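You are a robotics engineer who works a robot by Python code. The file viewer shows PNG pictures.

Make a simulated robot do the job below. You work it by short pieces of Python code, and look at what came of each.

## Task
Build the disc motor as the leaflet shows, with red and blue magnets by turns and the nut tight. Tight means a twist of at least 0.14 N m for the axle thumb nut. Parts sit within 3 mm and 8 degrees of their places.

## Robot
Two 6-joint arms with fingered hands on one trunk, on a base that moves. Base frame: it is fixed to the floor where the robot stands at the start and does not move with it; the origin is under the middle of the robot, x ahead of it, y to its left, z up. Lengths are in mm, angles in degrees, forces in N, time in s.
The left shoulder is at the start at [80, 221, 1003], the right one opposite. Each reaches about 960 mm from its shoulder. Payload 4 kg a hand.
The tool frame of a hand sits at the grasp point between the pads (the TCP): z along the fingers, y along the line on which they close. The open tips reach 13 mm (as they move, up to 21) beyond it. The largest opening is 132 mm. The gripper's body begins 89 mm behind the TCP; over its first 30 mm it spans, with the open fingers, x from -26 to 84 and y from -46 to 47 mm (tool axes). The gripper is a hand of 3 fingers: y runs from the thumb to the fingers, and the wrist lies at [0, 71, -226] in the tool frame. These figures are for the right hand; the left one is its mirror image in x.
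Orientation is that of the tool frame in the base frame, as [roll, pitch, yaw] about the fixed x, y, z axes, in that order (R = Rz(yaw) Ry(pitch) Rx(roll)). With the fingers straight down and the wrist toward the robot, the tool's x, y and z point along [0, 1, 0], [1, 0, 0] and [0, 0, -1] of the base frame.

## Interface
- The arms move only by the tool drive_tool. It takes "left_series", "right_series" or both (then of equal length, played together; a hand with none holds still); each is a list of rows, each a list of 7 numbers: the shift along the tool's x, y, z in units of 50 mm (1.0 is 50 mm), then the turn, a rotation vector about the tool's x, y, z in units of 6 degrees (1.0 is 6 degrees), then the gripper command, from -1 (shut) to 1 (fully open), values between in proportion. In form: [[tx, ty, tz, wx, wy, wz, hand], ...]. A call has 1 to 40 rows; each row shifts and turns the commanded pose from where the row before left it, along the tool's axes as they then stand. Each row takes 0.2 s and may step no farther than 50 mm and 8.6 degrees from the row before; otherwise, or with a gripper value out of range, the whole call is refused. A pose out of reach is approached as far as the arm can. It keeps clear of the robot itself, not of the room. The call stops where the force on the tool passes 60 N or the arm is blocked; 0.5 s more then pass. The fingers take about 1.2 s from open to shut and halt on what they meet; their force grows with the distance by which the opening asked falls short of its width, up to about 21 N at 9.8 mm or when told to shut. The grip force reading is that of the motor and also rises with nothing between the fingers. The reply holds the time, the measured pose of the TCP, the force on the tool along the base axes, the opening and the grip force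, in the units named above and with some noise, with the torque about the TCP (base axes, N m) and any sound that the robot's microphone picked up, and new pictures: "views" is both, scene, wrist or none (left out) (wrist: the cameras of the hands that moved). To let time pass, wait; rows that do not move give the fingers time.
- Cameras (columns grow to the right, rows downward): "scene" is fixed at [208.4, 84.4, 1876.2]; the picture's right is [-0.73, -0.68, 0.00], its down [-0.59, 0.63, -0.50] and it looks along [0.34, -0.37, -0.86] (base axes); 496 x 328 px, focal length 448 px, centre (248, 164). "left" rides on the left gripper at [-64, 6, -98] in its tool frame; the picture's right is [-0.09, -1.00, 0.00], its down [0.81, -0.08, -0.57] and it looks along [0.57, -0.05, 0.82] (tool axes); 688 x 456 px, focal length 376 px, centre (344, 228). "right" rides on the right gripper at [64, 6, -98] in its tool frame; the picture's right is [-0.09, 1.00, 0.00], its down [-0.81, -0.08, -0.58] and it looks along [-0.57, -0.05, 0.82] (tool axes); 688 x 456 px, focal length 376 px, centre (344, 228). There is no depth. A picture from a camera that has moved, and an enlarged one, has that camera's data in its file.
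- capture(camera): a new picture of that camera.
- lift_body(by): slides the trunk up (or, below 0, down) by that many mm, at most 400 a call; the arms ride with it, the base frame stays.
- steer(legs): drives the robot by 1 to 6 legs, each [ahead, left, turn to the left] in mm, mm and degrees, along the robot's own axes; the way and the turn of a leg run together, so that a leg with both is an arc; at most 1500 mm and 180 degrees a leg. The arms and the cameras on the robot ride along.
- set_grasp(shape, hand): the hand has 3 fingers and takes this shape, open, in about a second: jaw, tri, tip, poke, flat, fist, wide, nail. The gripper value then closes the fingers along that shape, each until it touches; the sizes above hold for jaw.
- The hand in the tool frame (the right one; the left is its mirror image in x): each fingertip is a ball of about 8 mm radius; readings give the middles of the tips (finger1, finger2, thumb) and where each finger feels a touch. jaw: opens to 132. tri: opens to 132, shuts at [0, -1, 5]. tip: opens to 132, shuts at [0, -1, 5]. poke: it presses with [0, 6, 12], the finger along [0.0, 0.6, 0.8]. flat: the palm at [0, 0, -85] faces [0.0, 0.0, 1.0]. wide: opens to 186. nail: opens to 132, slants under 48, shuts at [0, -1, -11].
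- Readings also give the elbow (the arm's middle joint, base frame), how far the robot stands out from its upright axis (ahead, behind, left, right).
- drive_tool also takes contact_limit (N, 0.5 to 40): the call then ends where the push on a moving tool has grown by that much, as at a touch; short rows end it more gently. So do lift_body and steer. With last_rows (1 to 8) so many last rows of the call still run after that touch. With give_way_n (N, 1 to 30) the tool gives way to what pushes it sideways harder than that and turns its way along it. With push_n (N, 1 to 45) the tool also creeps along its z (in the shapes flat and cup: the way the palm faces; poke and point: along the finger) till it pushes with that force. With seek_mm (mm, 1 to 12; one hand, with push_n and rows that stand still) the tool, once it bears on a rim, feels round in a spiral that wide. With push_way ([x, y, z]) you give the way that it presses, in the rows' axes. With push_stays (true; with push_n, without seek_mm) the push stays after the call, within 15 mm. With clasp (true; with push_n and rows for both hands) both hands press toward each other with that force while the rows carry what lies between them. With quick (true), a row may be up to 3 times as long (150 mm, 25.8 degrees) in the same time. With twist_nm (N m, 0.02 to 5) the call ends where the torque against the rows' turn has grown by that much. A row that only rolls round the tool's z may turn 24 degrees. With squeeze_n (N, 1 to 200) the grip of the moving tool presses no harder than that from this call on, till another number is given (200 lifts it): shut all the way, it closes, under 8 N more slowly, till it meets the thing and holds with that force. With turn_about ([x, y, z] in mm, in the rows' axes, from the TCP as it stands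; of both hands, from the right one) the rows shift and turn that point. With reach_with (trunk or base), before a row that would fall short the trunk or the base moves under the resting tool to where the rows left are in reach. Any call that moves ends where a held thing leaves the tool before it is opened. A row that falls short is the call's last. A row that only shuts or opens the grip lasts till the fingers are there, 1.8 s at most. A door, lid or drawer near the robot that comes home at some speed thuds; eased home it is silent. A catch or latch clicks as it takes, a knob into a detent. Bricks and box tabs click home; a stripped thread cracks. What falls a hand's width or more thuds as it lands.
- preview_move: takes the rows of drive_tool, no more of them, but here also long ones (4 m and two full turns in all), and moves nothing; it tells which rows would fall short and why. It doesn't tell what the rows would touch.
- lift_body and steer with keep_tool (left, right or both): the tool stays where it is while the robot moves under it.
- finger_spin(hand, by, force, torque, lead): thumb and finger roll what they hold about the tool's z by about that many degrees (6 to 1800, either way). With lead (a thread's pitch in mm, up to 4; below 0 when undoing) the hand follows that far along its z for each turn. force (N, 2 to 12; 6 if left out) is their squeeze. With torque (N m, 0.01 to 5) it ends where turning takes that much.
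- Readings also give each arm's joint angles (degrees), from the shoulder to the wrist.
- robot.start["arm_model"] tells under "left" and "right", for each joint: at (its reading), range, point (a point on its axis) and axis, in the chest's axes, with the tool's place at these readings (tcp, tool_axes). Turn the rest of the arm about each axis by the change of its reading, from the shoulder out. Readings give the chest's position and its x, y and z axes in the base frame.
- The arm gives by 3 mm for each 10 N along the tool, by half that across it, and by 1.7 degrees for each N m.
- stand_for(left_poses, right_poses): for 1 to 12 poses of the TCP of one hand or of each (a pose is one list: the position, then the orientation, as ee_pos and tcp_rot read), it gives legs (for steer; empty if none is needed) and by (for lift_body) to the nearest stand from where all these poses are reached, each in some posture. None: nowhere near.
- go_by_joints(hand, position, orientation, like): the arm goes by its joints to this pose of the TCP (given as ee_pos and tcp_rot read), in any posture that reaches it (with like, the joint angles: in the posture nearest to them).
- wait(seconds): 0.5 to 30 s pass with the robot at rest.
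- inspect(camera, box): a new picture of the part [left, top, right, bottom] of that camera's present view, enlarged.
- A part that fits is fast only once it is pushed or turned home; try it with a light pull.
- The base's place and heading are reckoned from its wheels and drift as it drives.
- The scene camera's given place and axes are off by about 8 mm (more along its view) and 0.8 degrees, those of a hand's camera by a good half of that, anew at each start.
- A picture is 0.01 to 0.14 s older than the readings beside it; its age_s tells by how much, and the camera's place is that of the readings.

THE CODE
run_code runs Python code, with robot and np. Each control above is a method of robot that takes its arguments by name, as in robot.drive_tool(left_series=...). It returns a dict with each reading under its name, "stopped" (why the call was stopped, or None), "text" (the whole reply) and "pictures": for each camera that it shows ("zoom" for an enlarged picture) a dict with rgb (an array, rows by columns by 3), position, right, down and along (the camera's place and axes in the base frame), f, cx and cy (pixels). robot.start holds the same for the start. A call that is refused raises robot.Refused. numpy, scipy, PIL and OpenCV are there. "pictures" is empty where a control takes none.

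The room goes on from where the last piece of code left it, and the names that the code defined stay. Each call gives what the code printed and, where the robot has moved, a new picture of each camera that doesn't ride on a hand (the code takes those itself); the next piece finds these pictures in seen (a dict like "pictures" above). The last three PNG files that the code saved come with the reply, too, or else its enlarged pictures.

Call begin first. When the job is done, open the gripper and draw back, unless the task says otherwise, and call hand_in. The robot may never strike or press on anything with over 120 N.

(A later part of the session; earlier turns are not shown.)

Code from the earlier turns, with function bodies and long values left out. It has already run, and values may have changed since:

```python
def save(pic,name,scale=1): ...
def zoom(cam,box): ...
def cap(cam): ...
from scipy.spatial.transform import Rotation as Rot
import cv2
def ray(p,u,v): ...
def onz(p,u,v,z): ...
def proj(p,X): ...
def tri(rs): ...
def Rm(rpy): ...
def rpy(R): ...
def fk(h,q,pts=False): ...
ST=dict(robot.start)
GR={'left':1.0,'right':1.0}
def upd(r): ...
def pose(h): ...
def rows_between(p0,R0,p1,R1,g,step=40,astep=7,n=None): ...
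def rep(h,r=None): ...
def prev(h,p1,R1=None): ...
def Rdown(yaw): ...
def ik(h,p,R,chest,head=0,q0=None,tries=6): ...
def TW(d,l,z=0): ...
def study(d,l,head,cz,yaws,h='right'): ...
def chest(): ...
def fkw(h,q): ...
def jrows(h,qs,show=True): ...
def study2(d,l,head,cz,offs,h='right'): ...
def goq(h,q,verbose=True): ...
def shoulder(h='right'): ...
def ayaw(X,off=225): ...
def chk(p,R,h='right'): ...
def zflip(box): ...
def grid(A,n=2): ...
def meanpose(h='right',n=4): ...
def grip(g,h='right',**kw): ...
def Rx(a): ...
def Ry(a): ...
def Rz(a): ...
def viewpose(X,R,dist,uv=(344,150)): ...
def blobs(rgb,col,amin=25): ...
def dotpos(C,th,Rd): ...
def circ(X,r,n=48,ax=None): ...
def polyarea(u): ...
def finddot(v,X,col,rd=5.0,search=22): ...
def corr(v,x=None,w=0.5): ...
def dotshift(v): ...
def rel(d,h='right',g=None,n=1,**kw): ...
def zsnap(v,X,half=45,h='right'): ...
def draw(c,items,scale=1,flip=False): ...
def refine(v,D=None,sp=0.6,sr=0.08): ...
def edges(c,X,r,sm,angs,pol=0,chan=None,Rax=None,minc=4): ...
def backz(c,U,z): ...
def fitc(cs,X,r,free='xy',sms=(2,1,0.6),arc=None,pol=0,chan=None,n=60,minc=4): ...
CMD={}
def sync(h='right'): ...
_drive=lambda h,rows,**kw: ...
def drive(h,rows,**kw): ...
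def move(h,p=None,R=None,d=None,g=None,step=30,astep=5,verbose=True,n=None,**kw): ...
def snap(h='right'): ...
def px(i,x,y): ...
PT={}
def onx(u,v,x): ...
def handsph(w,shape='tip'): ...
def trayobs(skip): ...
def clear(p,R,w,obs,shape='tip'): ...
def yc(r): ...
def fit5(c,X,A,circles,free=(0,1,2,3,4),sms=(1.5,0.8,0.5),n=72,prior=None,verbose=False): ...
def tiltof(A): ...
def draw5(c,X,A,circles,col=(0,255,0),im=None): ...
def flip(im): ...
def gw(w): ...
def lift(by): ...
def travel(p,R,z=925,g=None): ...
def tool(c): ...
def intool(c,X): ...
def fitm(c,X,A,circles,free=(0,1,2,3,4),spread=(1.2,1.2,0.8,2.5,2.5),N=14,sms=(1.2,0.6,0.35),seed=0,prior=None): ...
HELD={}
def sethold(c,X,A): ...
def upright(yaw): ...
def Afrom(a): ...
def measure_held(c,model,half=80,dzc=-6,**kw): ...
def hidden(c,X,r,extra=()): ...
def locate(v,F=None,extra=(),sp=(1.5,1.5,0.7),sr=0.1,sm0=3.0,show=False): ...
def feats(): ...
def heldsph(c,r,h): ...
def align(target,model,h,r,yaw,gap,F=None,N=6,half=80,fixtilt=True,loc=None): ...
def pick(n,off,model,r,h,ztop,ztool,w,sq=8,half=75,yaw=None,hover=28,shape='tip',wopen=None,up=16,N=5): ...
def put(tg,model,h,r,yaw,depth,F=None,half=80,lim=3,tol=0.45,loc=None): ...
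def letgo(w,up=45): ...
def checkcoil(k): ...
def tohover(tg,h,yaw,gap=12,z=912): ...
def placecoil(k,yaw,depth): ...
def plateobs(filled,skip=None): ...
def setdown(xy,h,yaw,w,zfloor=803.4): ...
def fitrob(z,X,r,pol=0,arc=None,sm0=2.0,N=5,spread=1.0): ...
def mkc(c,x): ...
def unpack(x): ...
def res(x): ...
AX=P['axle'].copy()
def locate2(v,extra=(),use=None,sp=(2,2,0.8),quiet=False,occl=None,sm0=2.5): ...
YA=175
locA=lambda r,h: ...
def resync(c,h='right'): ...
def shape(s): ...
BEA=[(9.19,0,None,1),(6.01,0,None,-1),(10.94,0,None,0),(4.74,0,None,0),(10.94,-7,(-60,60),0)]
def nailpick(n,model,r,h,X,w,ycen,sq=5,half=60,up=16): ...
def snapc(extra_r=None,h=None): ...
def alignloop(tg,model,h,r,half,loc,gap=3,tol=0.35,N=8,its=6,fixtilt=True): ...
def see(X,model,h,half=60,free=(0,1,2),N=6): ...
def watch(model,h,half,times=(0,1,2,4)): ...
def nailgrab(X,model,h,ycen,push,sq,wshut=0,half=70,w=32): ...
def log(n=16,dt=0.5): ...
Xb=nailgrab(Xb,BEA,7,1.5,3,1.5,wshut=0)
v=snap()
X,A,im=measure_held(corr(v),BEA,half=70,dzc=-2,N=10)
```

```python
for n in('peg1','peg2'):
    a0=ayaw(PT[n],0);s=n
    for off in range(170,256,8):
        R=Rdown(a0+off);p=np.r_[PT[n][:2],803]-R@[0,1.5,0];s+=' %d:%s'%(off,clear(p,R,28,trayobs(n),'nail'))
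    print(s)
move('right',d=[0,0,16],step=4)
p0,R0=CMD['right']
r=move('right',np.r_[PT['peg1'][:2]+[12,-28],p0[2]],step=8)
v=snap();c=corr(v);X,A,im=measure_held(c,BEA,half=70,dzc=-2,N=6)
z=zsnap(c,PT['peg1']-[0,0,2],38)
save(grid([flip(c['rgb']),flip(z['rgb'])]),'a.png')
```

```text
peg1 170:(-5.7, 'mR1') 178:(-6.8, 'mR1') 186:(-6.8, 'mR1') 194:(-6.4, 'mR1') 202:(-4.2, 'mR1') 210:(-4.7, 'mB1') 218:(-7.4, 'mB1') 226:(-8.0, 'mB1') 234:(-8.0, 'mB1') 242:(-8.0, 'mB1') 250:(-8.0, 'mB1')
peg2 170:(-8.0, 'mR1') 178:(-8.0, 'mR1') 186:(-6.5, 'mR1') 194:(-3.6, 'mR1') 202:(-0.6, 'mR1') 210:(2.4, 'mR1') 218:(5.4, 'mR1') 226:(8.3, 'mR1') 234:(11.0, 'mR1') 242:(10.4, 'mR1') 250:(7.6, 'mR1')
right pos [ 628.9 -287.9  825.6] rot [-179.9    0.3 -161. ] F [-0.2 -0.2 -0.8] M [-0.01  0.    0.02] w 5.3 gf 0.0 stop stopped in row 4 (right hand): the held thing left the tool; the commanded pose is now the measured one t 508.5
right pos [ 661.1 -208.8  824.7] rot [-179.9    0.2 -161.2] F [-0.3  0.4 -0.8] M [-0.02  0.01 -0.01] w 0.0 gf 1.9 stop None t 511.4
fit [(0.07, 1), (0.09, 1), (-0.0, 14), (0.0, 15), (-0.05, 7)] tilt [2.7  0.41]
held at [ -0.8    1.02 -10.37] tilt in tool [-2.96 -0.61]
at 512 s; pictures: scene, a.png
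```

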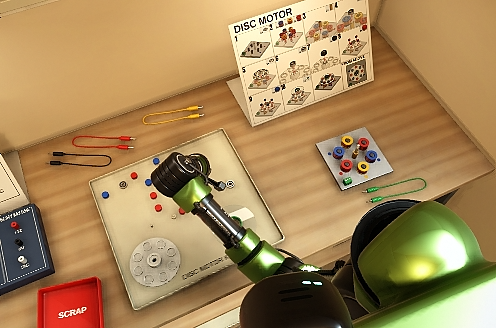

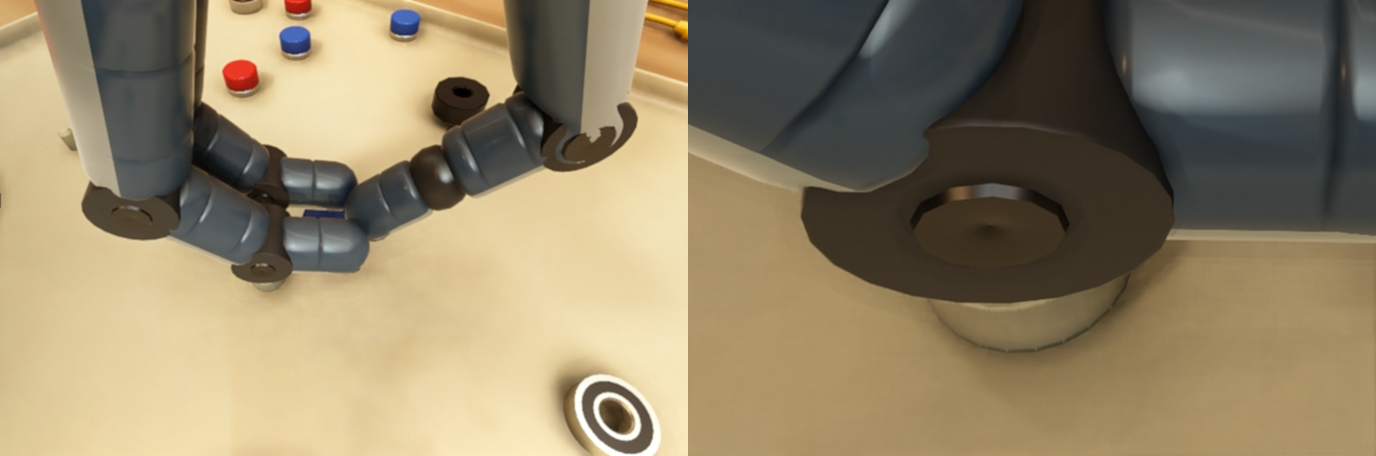

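```python
move('right',d=[0,0,10],g=gw(30),step=5,verbose=False)
R=Rdown(ayaw(Xb,215))@Rx(3);print(R@[0,1,0])
move('right',np.r_[Xb[:2],826],R,step=20)
def nailgrab(X,model,h,ycen,push,sq,wshut=0,half=70,w=28):
    c,X,t,im=see(X,model,h,N=14);resync(c);pt,Rt=tool(c)
    d=X-[0,0,h]-(pt+Rt@[0,ycen,-2])
    move('right',d=d+[0,0,10],g=gw(w),step=10,verbose=False)
    c,X,t,im=see(X,model,h);pt,Rt=tool(c);d=X-[0,0,h]-(pt+Rt@[0,ycen,-2])
    move('right',d=np.r_[d[:2]*0.8,d[2]+3],step=4,contact_limit=3,verbose=False)
    rr=drive('right',[[0,0,0,0,0,0,GR['right']]]*10,push_n=push);rep('right',rr);print(ST['right_fingertips'],rr.get('right_touch'))
    rr=drive('right',[[0,0,0,0,0,0,gw(wshut)]]*3,push_n=push,squeeze_n=sq);rep('right',rr);print(ST['right_fingertips'],rr.get('right_touch'))
    HELD['X']=np.array([0.3,ycen+0.3,-h-2.2]);HELD['a']=pose('right')[1].T@[0,0,1.]
    return X
def jiggle(model,h,n=8,half=70):
    ims=[]
    for i in range(n):
        v=snap();c=corr(v);print(ST['clock'],'w',ST['right_grip_width'],ST['right_finger_force'],ST['right_fingertips'],ST['text'].split('right_touch:')[-1].split('\n')[0] if 'right_touch' in ST['text'] else 'no touch')
        X,A,im=measure_held(c,model,half=half,dzc=-h/3,N=8);ims.append(cv2.resize(im,(458,304)))
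        if i<n-1:
            s=1 if i%2==0 else -1
            r=move('right',d=[8*s,0,4*s],n=2,verbose=False)
            if r['stopped']: break
    save(grid(ims,3),'a.png')
Xb=nailgrab(Xb,BEA,7,1.5,10,3)
move('right',d=[0,0,9],step=3)
jiggle(BEA,7,9)
```

```text
[-0.32  0.95 -0.05]
right pos [ 627.7 -288.2  825.5] rot [-177.2    0.2 -161.1] F [-0.4 -0.2 -0.6] M [ 0.01  0.01 -0.02] w 29.5 gf 0.0 stop None t 514.6
seen [ 629.04 -287.88  806.89] [(-0.02, 8), (0.17, 4), (-0.0, 14), (0.04, 15), (-0.04, 9)] in tool [-0.91  0.84 18.29]
seen [ 627.45 -287.74  809.18] [(-0.07, 9), (0.09, 10), (-0.03, 12), (-0.18, 7), (-0.02, 11)] in tool [ 0.71  1.47 -1.81]
right pos [ 628.8 -288.2  801.2] rot [-177.3    0.3 -161.1] F [-2.4 -2.  11.2] M [0.09 0.05 0.06] w 28.1 gf 0.1 stop None t 519.6
[[11.9, 22.1, -10.6], [-11.9, 22.3, -11.0], [-0.6, -23.4, -11.8]] [[12.0, 21.1, -2.6], [-11.0, 20.3, -2.1], [2.6, -21.9, -1.5]]
right pos [ 630.  -291.3  801.3] rot [-176.8    0.4 -161.1] F [ 0.8 -2.8  7.8] M [-0.03 -0.02  0.02] w 13.1 gf 3.3 stop None t 520.9
[[12.1, 15.9, -11.7], [-11.5, 10.9, -9.7], [0.4, -16.8, -12.2]] [[9.7, 15.1, -5.8], [-9.3, 7.7, -4.7], [1.7, -14.6, -3.0]]
right pos [ 629.2 -289.8  807.3] rot [-176.8    0.3 -161.1] F [-0.5  0.  -0.2] M [-0.01  0.01  0.  ] w 13.9 gf 3.4 stop None t 521.9
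522.4 w 13.9 3.1 [[12.1, 15.9, -11.7], [-11.6, 11.1, -10.9], [-0.5, -16.8, -12.0]]  [[7.1, 11.2, -4.9], [-5.1, 6.1, -5.7], [0.3, -10.0, -8.8]]
fit [(0.02, 12), (0.07, 10), (-0.01, 20), (0.1, 16), (0.02, 8)] tilt [-2.02 -0.76]
held at [-3.89  2.97 -5.1 ] tilt in tool [ 1.9  -3.26]
  off the command by [-1.9  1.9 -4.1]
523.7 w 13.9 3.4 [[12.1, 15.9, -11.7], [-11.6, 11.1, -10.9], [-0.5, -16.8, -12.0]]  [[6.7, 10.8, -5.0], [-5.5, 6.9, -6.0], [0.2, -9.9, -8.8]]
fit [(0.0, 11), (0.0, 11), (-0.06, 14), (0.08, 19), (0.01, 6)] tilt [-1.04  0.12]
held at [-2.72  3.13 -6.6 ] tilt in tool [ 0.69 -2.73]
525.1 w 13.9 3.1 [[12.1, 15.9, -11.7], [-11.6, 11.1, -10.9], [-0.5, -16.8, -12.0]]  [[6.8, 11.0, -5.0], [-6.0, 5.7, -5.8], [0.1, -10.6, -9.2]]
fit [(-0.03, 13), (-0.02, 7), (-0.04, 19), (0.1, 16), (0.04, 5)] tilt [-0.64 -0.37]
held at [-2.74  3.14 -6.61] tilt in tool [ 0.46 -3.34]
526.4 w 13.9 3.1 [[12.1, 15.9, -11.7], [-11.6, 11.1, -10.9], [-0.5, -16.8, -12.0]]  [[6.6, 11.5, -4.3], [-5.2, 5.7, -5.7], [0.4, -9.7, -8.4]]
fit [(0.07, 10), (-0.13, 5), (-0.06, 19), (0.0, 18), (-0.16, 3)] tilt [5.21 1.57]
held at [  1.01   4.55 -10.86] tilt in tool [-5.71 -3.38]
527.7 w 13.9 2.8 [[12.1, 15.9, -11.7], [-11.6, 11.1, -10.9], [-0.5, -16.8, -12.0]]  [[7.0, 11.1, -5.4], [-5.9, 6.3, -6.2], [0.2, -9.8, -8.8]]
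fit [(-0.05, 9), (0.01, 8), (-0.06, 21), (0.05, 18), (0.08, 3)] tilt [9.79 4.27]
held at [  5.2    4.73 -16.43] tilt in tool [-10.91  -2.22]
  off the command by [-1.1  2.8 -5.9]
529.3 w 13.9 3.1 [[12.1, 15.9, -11.7], [-11.6, 11.1, -10.9], [-0.5, -16.8, -12.0]]  [[6.8, 10.9, -5.3], [-5.7, 6.2, -5.8], [-0.4, -9.9, -9.7]]
fit [(0.08, 9), (0.04, 6), (-0.02, 14), (-0.02, 22), (-0.05, 6)] tilt [ 5.82 -5.62]
held at [  2.9    5.47 -14.23] tilt in tool [ -3.96 -10.35]
  off the command by [ 0.1  1.1 -4.8]
530.6 w 13.9 3.1 [[12.1, 15.9, -11.7], [-11.6, 11.1, -10.9], [-0.5, -16.8, -12.0]]  [[7.1, 10.8, -4.8], [-6.2, 5.6, -6.4], [-0.5, -10.4, -9.3]]
fit [(0.01, 11), (0.07, 7), (-0.01, 16), (-0.01, 18), (-0.02, 3)] tilt [ 7.92 -7.81]
held at [  3.78   6.85 -16.65] tilt in tool [ -5.22 -13.07]
  off the command by [-0.1  2.1 -4.5]
532.1 w 13.9 3.3 [[12.1, 15.9, -11.7], [-11.6, 11.1, -10.9], [-0.5, -16.8, -12.0]]  [[6.3, 10.5, -5.5], [-6.4, 6.1, -6.3], [-0.2, -9.6, -8.7]]
fit [(-0.06, 8), (-0.07, 5), (0.03, 21), (-0.0, 13), (0.1, 6)] tilt [16.3  -6.56]
held at [  4.46   7.26 -19.62] tilt in tool [-13.57 -14.48]
  off the command by [-1.6  1.8 -3.5]
533.5 w 13.9 2.7 [[12.1, 15.9, -11.7], [-11.6, 11.1, -10.9], [-0.5, -16.8, -12.0]]  [[6.9, 11.8, -5.5], [-5.0, 6.0, -5.8], [0.0, -10.1, -8.9]]
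fit [(0.02, 11), (-0.22, 4), (-0.0, 20), (-0.0, 21), (-0.21, 2)] tilt [21.73 -5.83]
held at [  9.65   8.2  -27.21] tilt in tool [-18.89 -15.52]
at 533 s; pictures: scene, a.png
```

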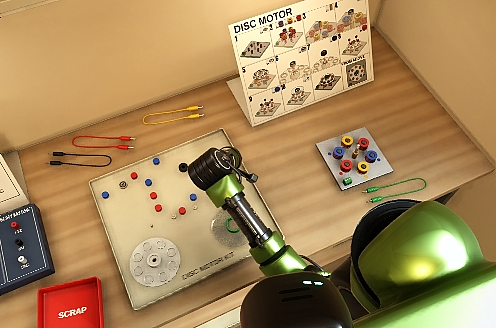

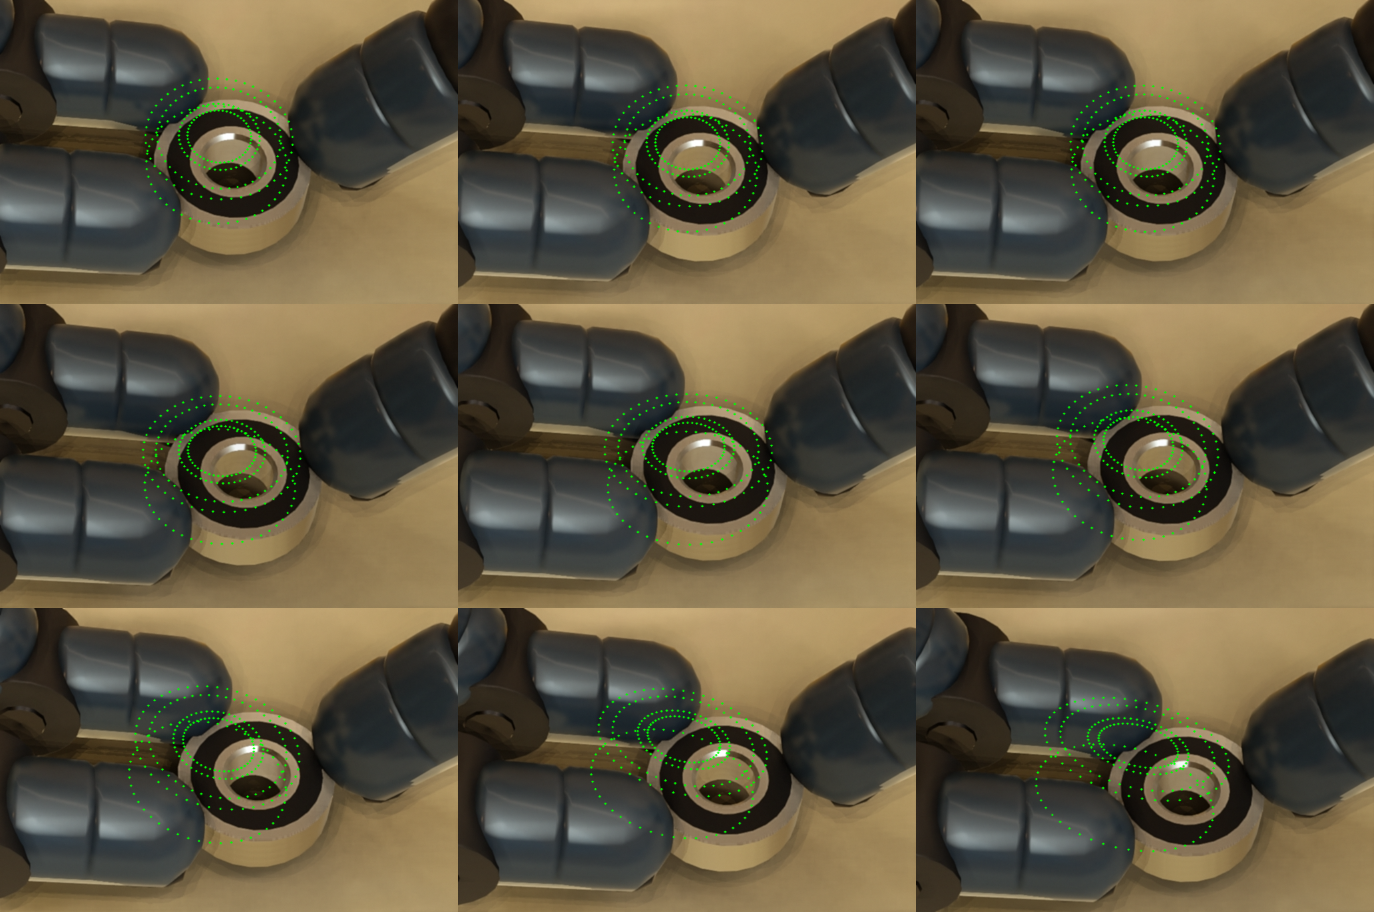

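```python
def coarse(c,X,A,circles,rng=6,step=0.35,top=4):
    im=c['rgb'].astype(np.float32);s=c['f']/np.linalg.norm(X-c['position'])
    sg=max(0.8,0.22*s);G=cv2.GaussianBlur(im,(0,0),sg);gx=cv2.Sobel(G,cv2.CV_32F,1,0);gy=cv2.Sobel(G,cv2.CV_32F,0,1)
    H,W=im.shape[:2];g=np.arange(-rng,rng+1e-6,step);off=np.array([[a,b,0] for a in g for b in g])@A.T;sc=np.zeros(len(off))
    t=A.T@(c['position']-X);a0=np.arctan2(t[1],t[0]);cap_=np.percentile(np.hypot(gx,gy).max(2),97)+1e-3
    for r,dz,arc,pol in circles:
        an=a0+np.radians(np.linspace(*(arc or(0,360)),36 if arc is None else 14,endpoint=arc is not None));e=np.stack([np.cos(an),np.sin(an),0*an],1)@A.T
        P=X+A[:,2]*dz+r*e;tn=proj(c,P+0.1*np.cross(A[:,2],e))-proj(c,P);nr=np.stack([tn[:,1],-tn[:,0]],1);nr/=np.linalg.norm(nr,axis=1)[:,None]
        nr*=np.sign(((proj(c,P+0.1*e)-proj(c,P))*nr).sum(1))[:,None]
        U=proj(c,P[None]+off[:,None]);ix=np.clip(U[...,0].astype(int),0,W-1);iy=np.clip(U[...,1].astype(int),0,H-1)
        d=gx[iy,ix]*nr[None,:,0,None]+gy[iy,ix]*nr[None,:,1,None];tg=gx[iy,ix]*nr[None,:,1,None]-gy[iy,ix]*nr[None,:,0,None]
        m=(np.abs(d).max(2) if pol==0 else np.maximum(0,pol*d.mean(2)))-np.abs(tg).max(2)
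        sc+=np.sqrt(np.clip(m/cap_,0,1)).sum(1)
    out=[]
    for i in np.argsort(-sc):
        if all(np.linalg.norm(off[i]-o)>1.0 for o in out): out.append(off[i])
        if len(out)>=top: break
    return [X+o for o in out]
def fitm(c,X,A,circles,free=(0,1,2,3,4),spread=(0.5,0.5,0.8,2.5,2.5),N=14,sms=(1.0,0.6,0.35),seed=0,prior=None,rng=6):
    rs=np.random.RandomState(seed);best=None;X=np.array(X,float)
    starts=coarse(c,X,A,circles,rng,top=3)+[X];m=np.zeros(5);m[list(free)]=1
    for i in range(len(starts)+N):
        if i<len(starts): X0,A0,d=starts[i],A,np.zeros(5)
        else:
            if best is None: break
            X0,A0=(best[1],best[2]) if i%2 else (starts[0],A);d=rs.randn(5)*np.array(spread)*m*(0.6 if i%2 else 1)
        try: Xi,Ai,q=fit5(c,X0+d[:3],Rot.from_rotvec(np.radians([d[3],d[4],0])).as_matrix()@A0,circles,free,sms,n=60,prior=prior)
        except Exception as e: continue
        sc=sum(k[1] for k in q if k)
        if np.linalg.norm(Xi-X)>rng*1.5+3: continue
        if best is None or sc>best[0]: best=(sc,Xi,Ai,q)
    return best[1:]
HELD['X']=np.array([2.5,1.5,-9]);HELD['a']=pose('right')[1].T@[0,0,1.]
v=snap();c=corr(v);resync(c);X,A,im=measure_held(c,BEA,half=70,dzc=-2,N=8)
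r=move('right',d=[0,0,14],step=4)
if not r['stopped']:
    R=upright(ayaw(PT['peg2'],234))
    r=move('right',np.r_[PT['peg2'][:2]+[22,-8],835]-R@HELD['X'],R,step=12,astep=3)
v=snap();c=corr(v);X,A,im2=measure_held(c,BEA,half=70,dzc=-2,N=8)
z=zsnap(c,PT['peg2']-[0,0,1],38)
save(grid([im,im2,flip(c['rgb']),flip(z['rgb'])]),'a.png')
```

```text
fit [(-0.0, 59), (0.01, 60), (-0.0, 41), (-0.02, 43), (-0.0, 16)] tilt [-0.8  -0.07]
held at [ 3.76  1.76 -9.29] tilt in tool [ 0.54 -3.07]
right pos [ 629.4 -290.8  820.7] rot [-176.8    0.4 -161.1] F [-0.2 -0.1 -0.8] M [ 0.   -0.01 -0.04] w 13.9 gf 3.1 stop None t 535.2
right pos [ 698.2 -132.   824.6] rot [-177.2   -0.5 -122.2] F [ 0.2  0.5 -0.3] M [0.   0.   0.01] w 13.9 gf 3.1 stop None t 538.6
fit [(-0.02, 57), (0.01, 60), (0.01, 43), (-0.01, 60), (-0.0, 15)] tilt [-0.14 -0.58]
held at [ 3.64  1.74 -9.07] tilt in tool [ 0.97 -3.04]
at 539 s; pictures: scene, a.png
```

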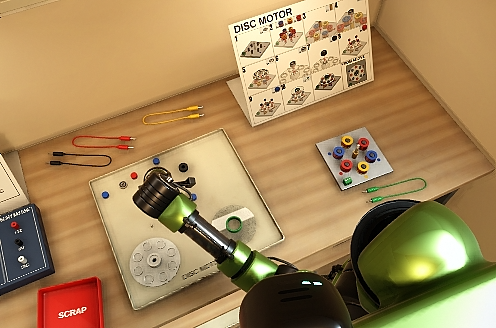

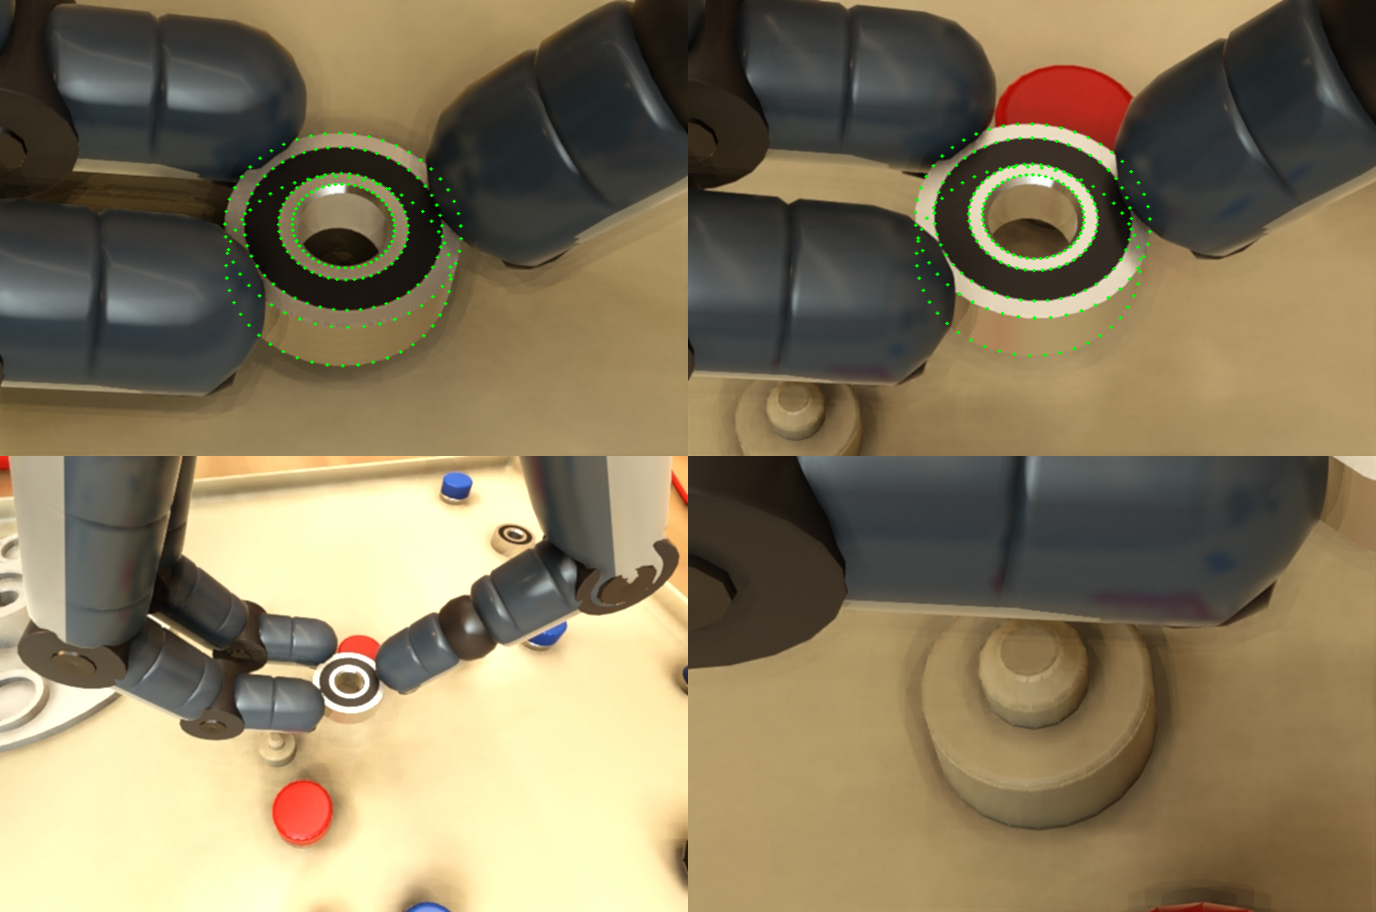

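```python
Xp=onz(z,688-(1030-688),456-(655-456),813.2);print(Xp)
Xc=onz(z,688-(1037-688),456-(690-456),809.2);print(Xc)
f=fitc(z,Xc,6.5,'xyr',arc=(-110,110),sms=(1,.5,.3),minc=0.5);print(f)
fb=fitc(z,f[0][:3]-[0,0,5],f[0][3],'z',arc=(-60,60),sms=(1.2,.5),minc=0.5);print(fb)
fp=fitc(z,f[0][:3],3,'r',arc=(-70,70),sms=(.6,.3),minc=0.5);print(fp)
ft=fitc(z,f[0][:3]+[0,0,4],1.5,'zr',arc=(-120,120),sms=(.6,.3),minc=0.3);print(ft)
save(flip(draw5(z,f[0][:3],np.eye(3),[(f[0][3],0),(f[0][3],fb[0][2]-f[0][2]),(fp[0][3],0),(ft[0][3],ft[0][2]-f[0][2])])),'a.png')
print(X,f[0][:3]-X)
```

```text
[ 671.07 -126.1   813.2 ]
[ 670.96 -126.26  809.2 ]
(array([ 671.17, -125.97,  809.2 ,    6.45]), 0.013, 1.0)
(array([ 671.17, -125.97,  803.65,    6.45]), 0.013, 1.0)
(array([ 671.17, -125.97,  809.2 ,    2.81]), 0.034, 1.0)
(array([ 671.17, -125.97,  813.49,    1.59]), 0.012, 1.0)
[ 695.17 -132.94  833.83] [-24.     6.96 -24.63]
at 539 s; pictures: a.png
```

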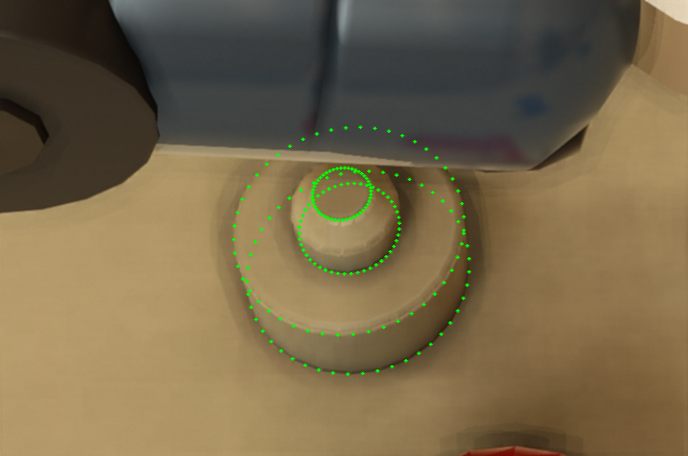

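```python
PEG2=np.array([671.1,-126.0,809.6]);resync(c)
move('right',d=np.r_[PEG2[:2]-X[:2],-6],step=6)
r=move('right',d=[0,0,-13],step=1.5,contact_limit=1.8)
v=snap();c=corr(v);X,A,im=measure_held(c,BEA,half=70,dzc=-2,N=6);print(X)
ok=abs(X[2]-816.6)<2
if ok:
    grip(gw(28));move('right',d=[0,0,10],step=5)
    c,X,t,im2=see(X,BEA,7,free=(0,1,2,3,4))
    save(grid([im,im2]),'a.png')
else: save(im,'a.png')
```

```text
right pos [ 674.3 -123.9  820.3] rot [-177.1   -0.3 -122.3] F [-0.3  0.1 -0.4] M [-0.02 -0.01  0.01] w 13.9 gf 2.9 stop None t 540.6
right pos [ 673.3 -123.8  808.3] rot [-177.2   -0.3 -122.2] F [-0.2 -0.5  1. ] M [0.03 0.07 0.01] w 13.9 gf 3.4 stop None t 542.8
fit [(-0.02, 59), (0.01, 60), (0.02, 43), (-0.02, 60), (0.01, 16)] tilt [-0.13  0.07]
held at [ 3.69  1.77 -9.33] tilt in tool [ 0.32 -2.66]
[ 669.83 -125.29  817.18]
right pos [ 673.9 -124.2  816.8] rot [-177.2   -0.3 -122.2] F [-0.5 -0.3 -0.2] M [ 0.   -0.01 -0.02] w 27.8 gf 0.0 stop None t 545.2
seen [ 669.53 -125.82  816.52] [(-0.01, 60), (0.0, 60), (0.01, 60), (-0.01, 60), (-0.0, 20)] in tool [4.13 3.05 0.27]
at 546 s; pictures: scene, a.png
```

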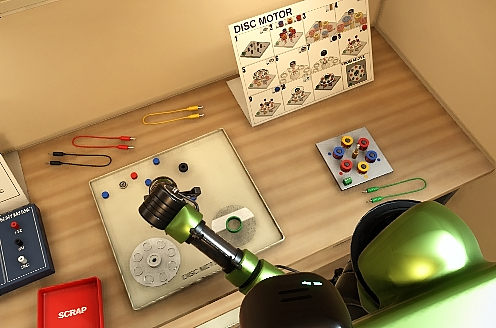

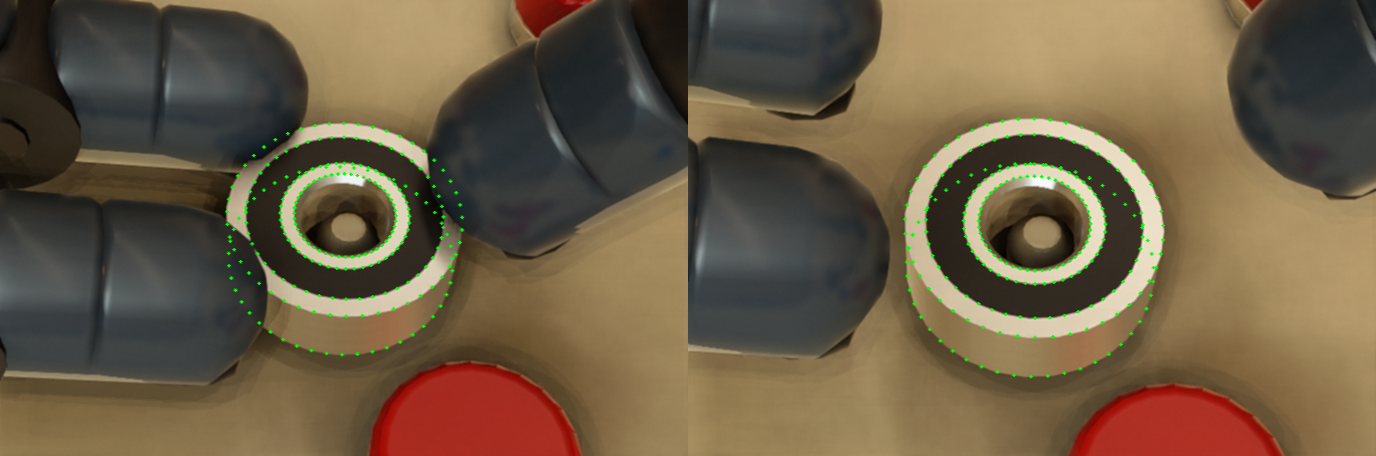

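```python
def lowgrab(X,model,h,ycen,sq,yaw,w=28,half=70,lean=0,floor=None,zt=None):
    """nail pinch with the nails just off the tray; X is the centre of the part's top"""
    R=Rdown(yaw)@Rx(lean)
    c,X,t,im=see(X,model,h,half,N=4);resync(c);pt,Rt=tool(c)
    hz=zt  # top of the part above the floor
    d=X-[0,0,hz]-(pt+R@[0,ycen,-2])
    move('right',CMD['right'][0]+d+[0,0,max(9,hz+1)],R,g=gw(w),step=10,verbose=False)
    c,X,t,im=see(X,model,h,half,N=4);pt,Rt=tool(c);d=X-[0,0,hz]-(pt+Rt@[0,ycen,-2])
    if np.linalg.norm(d[:2])>3: save(grid([flip(c['rgb']),im]),'a.png');raise Exception('unsure')
    r=move('right',d=np.r_[d[:2]*0.8,0],verbose=False)
    r=move('right',d=[0,0,d[2]+2.5],step=3,contact_limit=2,verbose=False)
    if r['stopped']: print(r.get('right_touch'));save(flip(cap('right')['rgb']),'a.png');raise Exception('early touch')
    r=move('right',d=[0,0,-4.5],step=0.75,contact_limit=1.5);print(r.get('right_touch'))
    c,X,t,im=see(X,model,h,half,N=2)
    rr=grip(-1,squeeze_n=sq);rep('right',rr);print(ST['right_fingertips'],rr.get('right_touch'))
    rr=move('right',d=[0,0,14],step=4);print(rr.get('right_touch'))
    HELD['X']=t+[0,0.5,0];HELD['a']=pose('right')[1].T@[0,0,1.]
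    v=snap();c=corr(v);resync(c);X,A,im2=measure_held(c,model,half=half,dzc=-h/3,N=8)
    save(grid([im,im2]),'a.png')
lowgrab(X,BEA,7,1.8,5,ayaw(PT['peg2'],234),zt=12.5)
```

```text
seen [ 669.53 -125.8   816.51] [(-0.02, 60), (0.01, 60), (0.01, 60), (-0.02, 60), (0.01, 20)] in tool [4.11 3.05 0.28]
seen [ 669.1  -126.1   817.07] [(-0.02, 60), (0.01, 60), (0.01, 60), (-0.02, 60), (0.01, 20)] in tool [ 0.05  1.31 -0.49]
right pos [ 671.  -127.3  802.6] rot [ 179.9   -0.3 -121.7] F [ 0.2 -0.4 -0.2] M [ 0.02  0.02 -0.02] w 28.0 gf 0.1 stop stopped in row 5 (right hand): the force on the tool changed by as much as was asked; the commanded pose now lies on the row's line, as far along as the tool got t 550.5
None
seen [ 669.5  -125.39  816.44] [(-0.02, 60), (0.01, 60), (0.01, 60), (-0.01, 60), (0.02, 20)] in tool [ -0.32   2.05 -13.94]
right pos [ 671.2 -127.2  802.8] rot [ 179.9   -0.3 -121.7] F [ 1.3 -0.4  0.7] M [ 0.    0.04 -0.01] w 13.3 gf 3.4 stop None t 552.1
[[12.2, 14.3, -11.3], [-11.9, 14.5, -9.8], [-0.2, -16.1, -12.7]] [[5.7, 9.5, -11.2], [-8.4, 10.5, -11.0], [0.5, -9.3, -12.4]]
right pos [ 671.  -126.7  816.3] rot [ 179.9   -0.3 -121.7] F [ 0.8 -0.1 -0.4] M [-0.02  0.01  0.  ] w 13.9 gf 5.2 stop None t 553.4
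[[6.1, 10.2, -10.5], [-7.8, 10.6, -11.6], [-0.1, -8.9, -12.3]]
fit [(-0.02, 59), (0.01, 60), (0.01, 47), (-0.01, 60), (0.01, 13)] tilt [-0.38  0.27]
held at [ -0.66   2.81 -14.17] tilt in tool [0.26 0.6 ]
at 554 s; pictures: scene, a.png
```

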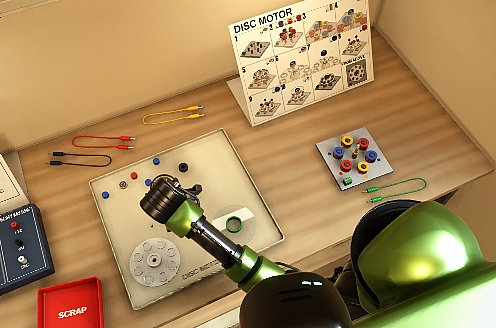

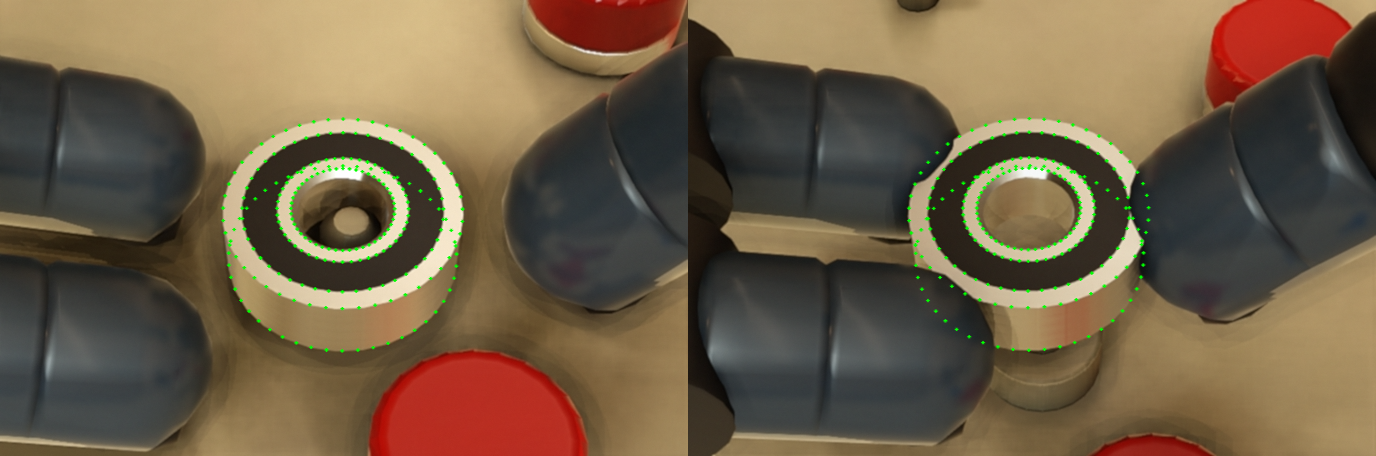

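```python
def travel(p,R,z=912,g=None,step=30):
    p0,R0=CMD['right']
    if p0[2]<z-1:
        r=move('right',np.r_[p0[:2],z],verbose=False,step=min(step,15))
        if r['stopped']: raise Exception('stopped')
    zz=max(z,p[2]);k=chk(np.r_[p[:2],zz],R);k2=chk(p,R)
    if not k or not k2: raise Exception('no ik %s %s'%(k,k2))
    p0,R0=CMD['right'];rows=rows_between(p0,R0,np.r_[p[:2],zz],R,GR['right'] if g is None else g,35,5)
    t=robot.preview_move(right_series=rows[:40])['text']
    if not t.startswith('every row'): raise Exception(t)
    r=move('right',np.r_[p[:2],zz],R,g=g,step=step,astep=5*step/35,verbose=False)
    if r['stopped']: raise Exception('stopped')
    if p[2]<zz-0.5:
        r=move('right',p,verbose=False,step=min(step,15))
        if r['stopped']: raise Exception('stopped')
    rep('right',r)
R=upright(YA);travel(AX+[0,0,7+14]-R@HELD['X'],R,z=893,step=22)
e=alignloop(AX,BEA,7,11,75,locA(11,7),gap=7)
```

```text
off the command by [-3.75 -0.35 -2.8 ]
right pos [ 428.9 -588.4  878. ] rot [179.6  -0.3 174.7] F [-0.1 -0.6 -0.3] M [-0.04 -0.06  0.  ] w 13.4 gf 5.0 stop None t 562.3
located by ['coil2', 'coil3', 'coil4', 'coil5', 'dot2', 'dot4', 'spacer'] dx [-0.49 -0.57  0.07  0.02  0.03  0.07] res px 0.17
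fit [(-0.02, 57), (0.01, 60), (0.01, 52), (-0.0, 60), (-0.01, 13)] tilt [ 3.85 -1.08]
held at [ -1.04   2.71 -14.28] tilt in tool [-3.65 -0.2 ]
bottom - target [-2.9   0.31 12.41]
  off the command by [-3.45 -1.91 -3.28]
located by ['coil2', 'coil3', 'coil4', 'coil5', 'dot2', 'dot4', 'spacer'] dx [-0.14 -0.43  1.05  0.    0.1   0.05] res px 0.2
fit [(-0.03, 60), (0.01, 60), (0.03, 48), (-0.01, 60), (0.0, 13)] tilt [0.71 1.22]
held at [ -1.09   2.93 -13.85] tilt in tool [-4.03  1.42]
bottom - target [-0.38  0.39  6.57]
  off the command by [-3.15  1.05 -2.45]
located by ['coil2', 'coil3', 'coil4', 'coil5', 'dot2', 'dot4', 'spacer'] dx [-0.09 -0.05  1.   -0.    0.04  0.03] res px 0.22
fit [(-0.02, 59), (0.01, 60), (0.02, 49), (-0.01, 60), (0.01, 13)] tilt [-4.16  0.17]
held at [ -0.79   2.86 -13.97] tilt in tool [-0.28  1.12]
bottom - target [-0.27 -0.02  6.91]
at 565 s; pictures: scene, b.png
```

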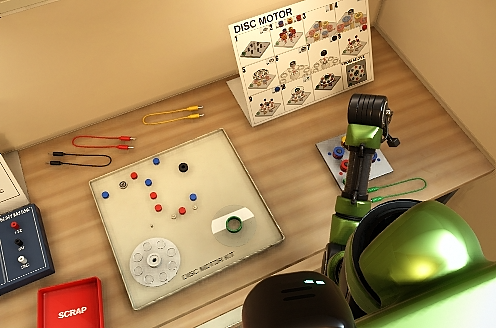

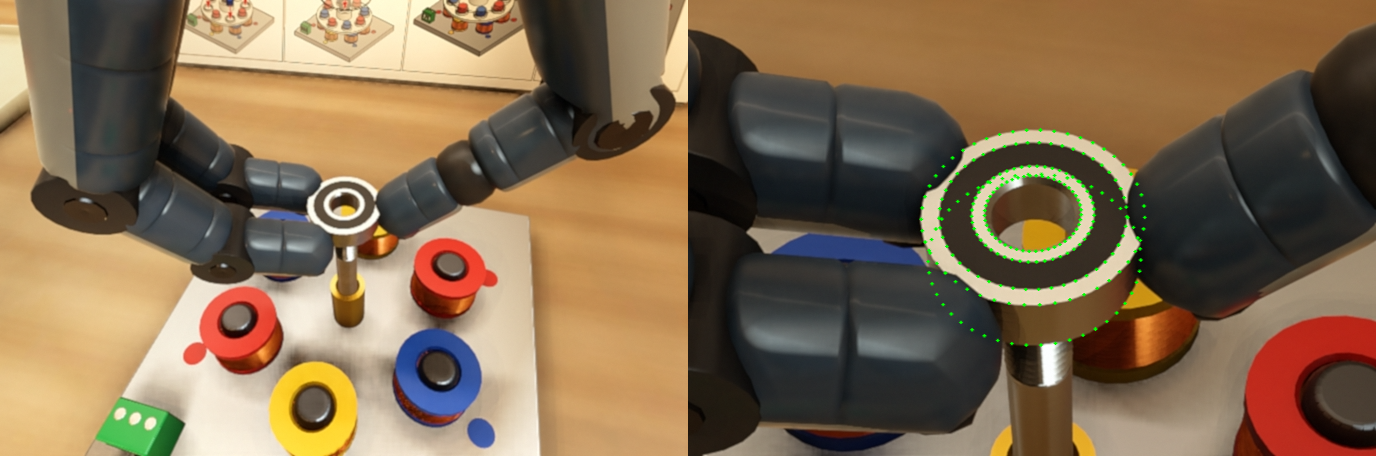

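```python
ims=[]
for i in range(4):
    v=snap();X,A,im=measure_held(corr(v),BEA,half=60,dzc=-2,N=6);ims.append(im);print(ST['right_finger_force'],ST['right_touch'])
save(grid(ims),'a.png')
```

```text
fit [(-0.01, 57), (-0.0, 60), (0.02, 47), (-0.01, 59), (-0.01, 12)] tilt [-5.07 -0.84]
held at [ -0.75   2.82 -14.13] tilt in tool [0.5  0.03]
4.7 [[6.5, 10.6, -11.0], [-7.5, 9.8, -11.2], [0.2, -9.6, -11.2]]
fit [(-0.01, 58), (0.0, 60), (0.01, 48), (-0.01, 60), (-0.0, 13)] tilt [-4.31  0.66]
held at [ -0.82   3.09 -14.25] tilt in tool [-0.12  1.59]
5.2 [[6.0, 10.2, -11.6], [-8.1, 10.3, -11.3], [0.2, -7.7, -12.2]]
fit [(-0.01, 58), (-0.0, 60), (0.02, 49), (-0.0, 60), (0.01, 12)] tilt [-4.24  0.93]
held at [ -0.82   3.12 -14.29] tilt in tool [-0.16  1.86]
5.4 [[5.9, 9.5, -11.4], [-8.1, 9.9, -10.6], [-0.2, -7.1, -11.8]]
fit [(-0.01, 58), (-0.0, 60), (0.02, 49), (-0.0, 60), (0.01, 13)] tilt [-4.23  0.93]
held at [ -0.81   3.12 -14.29] tilt in tool [-0.17  1.87]
4.8 [[5.7, 10.5, -11.3], [-7.7, 9.8, -10.7], [0.4, -8.3, -12.1]]
at 568 s; pictures: scene, a.png
```

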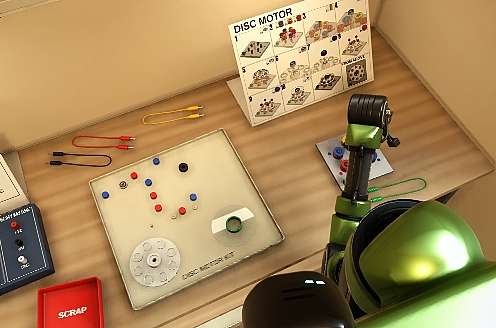

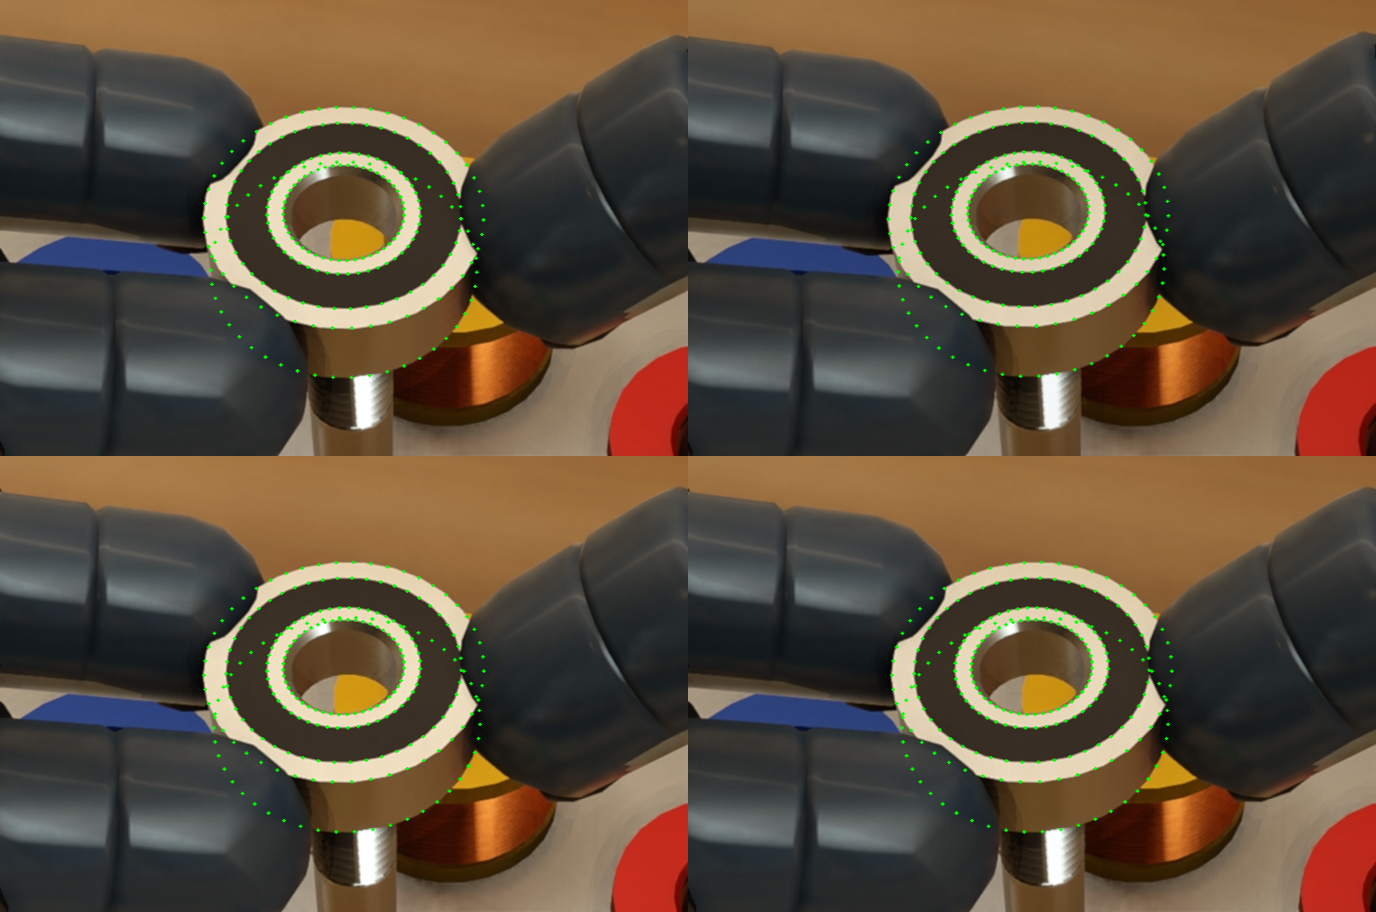

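```python
e=alignloop(AX,BEA,7,11,70,locA(11,7),gap=4,tol=0.45,N=4,its=4)
r=move('right',d=[-0.6*e[0],-0.6*e[1],-e[2]-12],step=1.5,contact_limit=2)
c=snapc(11,7);X,A,im=measure_held(c,BEA,N=6,half=70,dzc=-2);print(X-A[:,2]*7-AX)
save(grid([flip(c['rgb']),im]),'a.png')
```

```text
located by ['coil2', 'coil3', 'coil4', 'coil5', 'dot2', 'dot4', 'spacer'] dx [-0.06 -0.06  1.02 -0.    0.04  0.04] res px 0.21
fit [(-0.02, 58), (0.01, 60), (0.02, 49), (-0.01, 60), (0.01, 12)] tilt [-4.22  0.92]
held at [ -0.83   3.11 -14.27] tilt in tool [-0.14  1.86]
bottom - target [-0.19  0.14  7.19]
located by ['coil2', 'coil3', 'coil4', 'coil5', 'dot2', 'dot4', 'spacer'] dx [-0.45  0.1   0.79  0.02  0.1  -0.03] res px 0.23
fit [(-0.02, 58), (0.01, 60), (0.02, 45), (-0.01, 60), (-0.0, 13)] tilt [ 0.45 -0.11]
held at [ -0.8    3.12 -14.31] tilt in tool [-0.25  1.89]
bottom - target [-0.36 -0.02  3.84]
right pos [ 430.3 -588.3  853.9] rot [178.1  -0.1 174.8] F [-0.5 -0.7 -0.2] M [ 0.04  0.   -0.02] w 13.9 gf 5.5 stop None t 571.9
located by ['axle', 'coil3', 'coil4', 'dot2', 'dot4'] dx [ 0.18  0.07  0.26  0.07  0.01 -0.06] res px 0.07
fit [(-0.01, 58), (0.0, 50), (0.03, 48), (-0.02, 40), (-0.01, 13)] tilt [-0.57 -0.64]
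held at [ -0.76   2.81 -14.36] tilt in tool [0.65 1.27]
[ -0.23   0.4  -11.38]
at 572 s; pictures: scene, b.png, a.png
```

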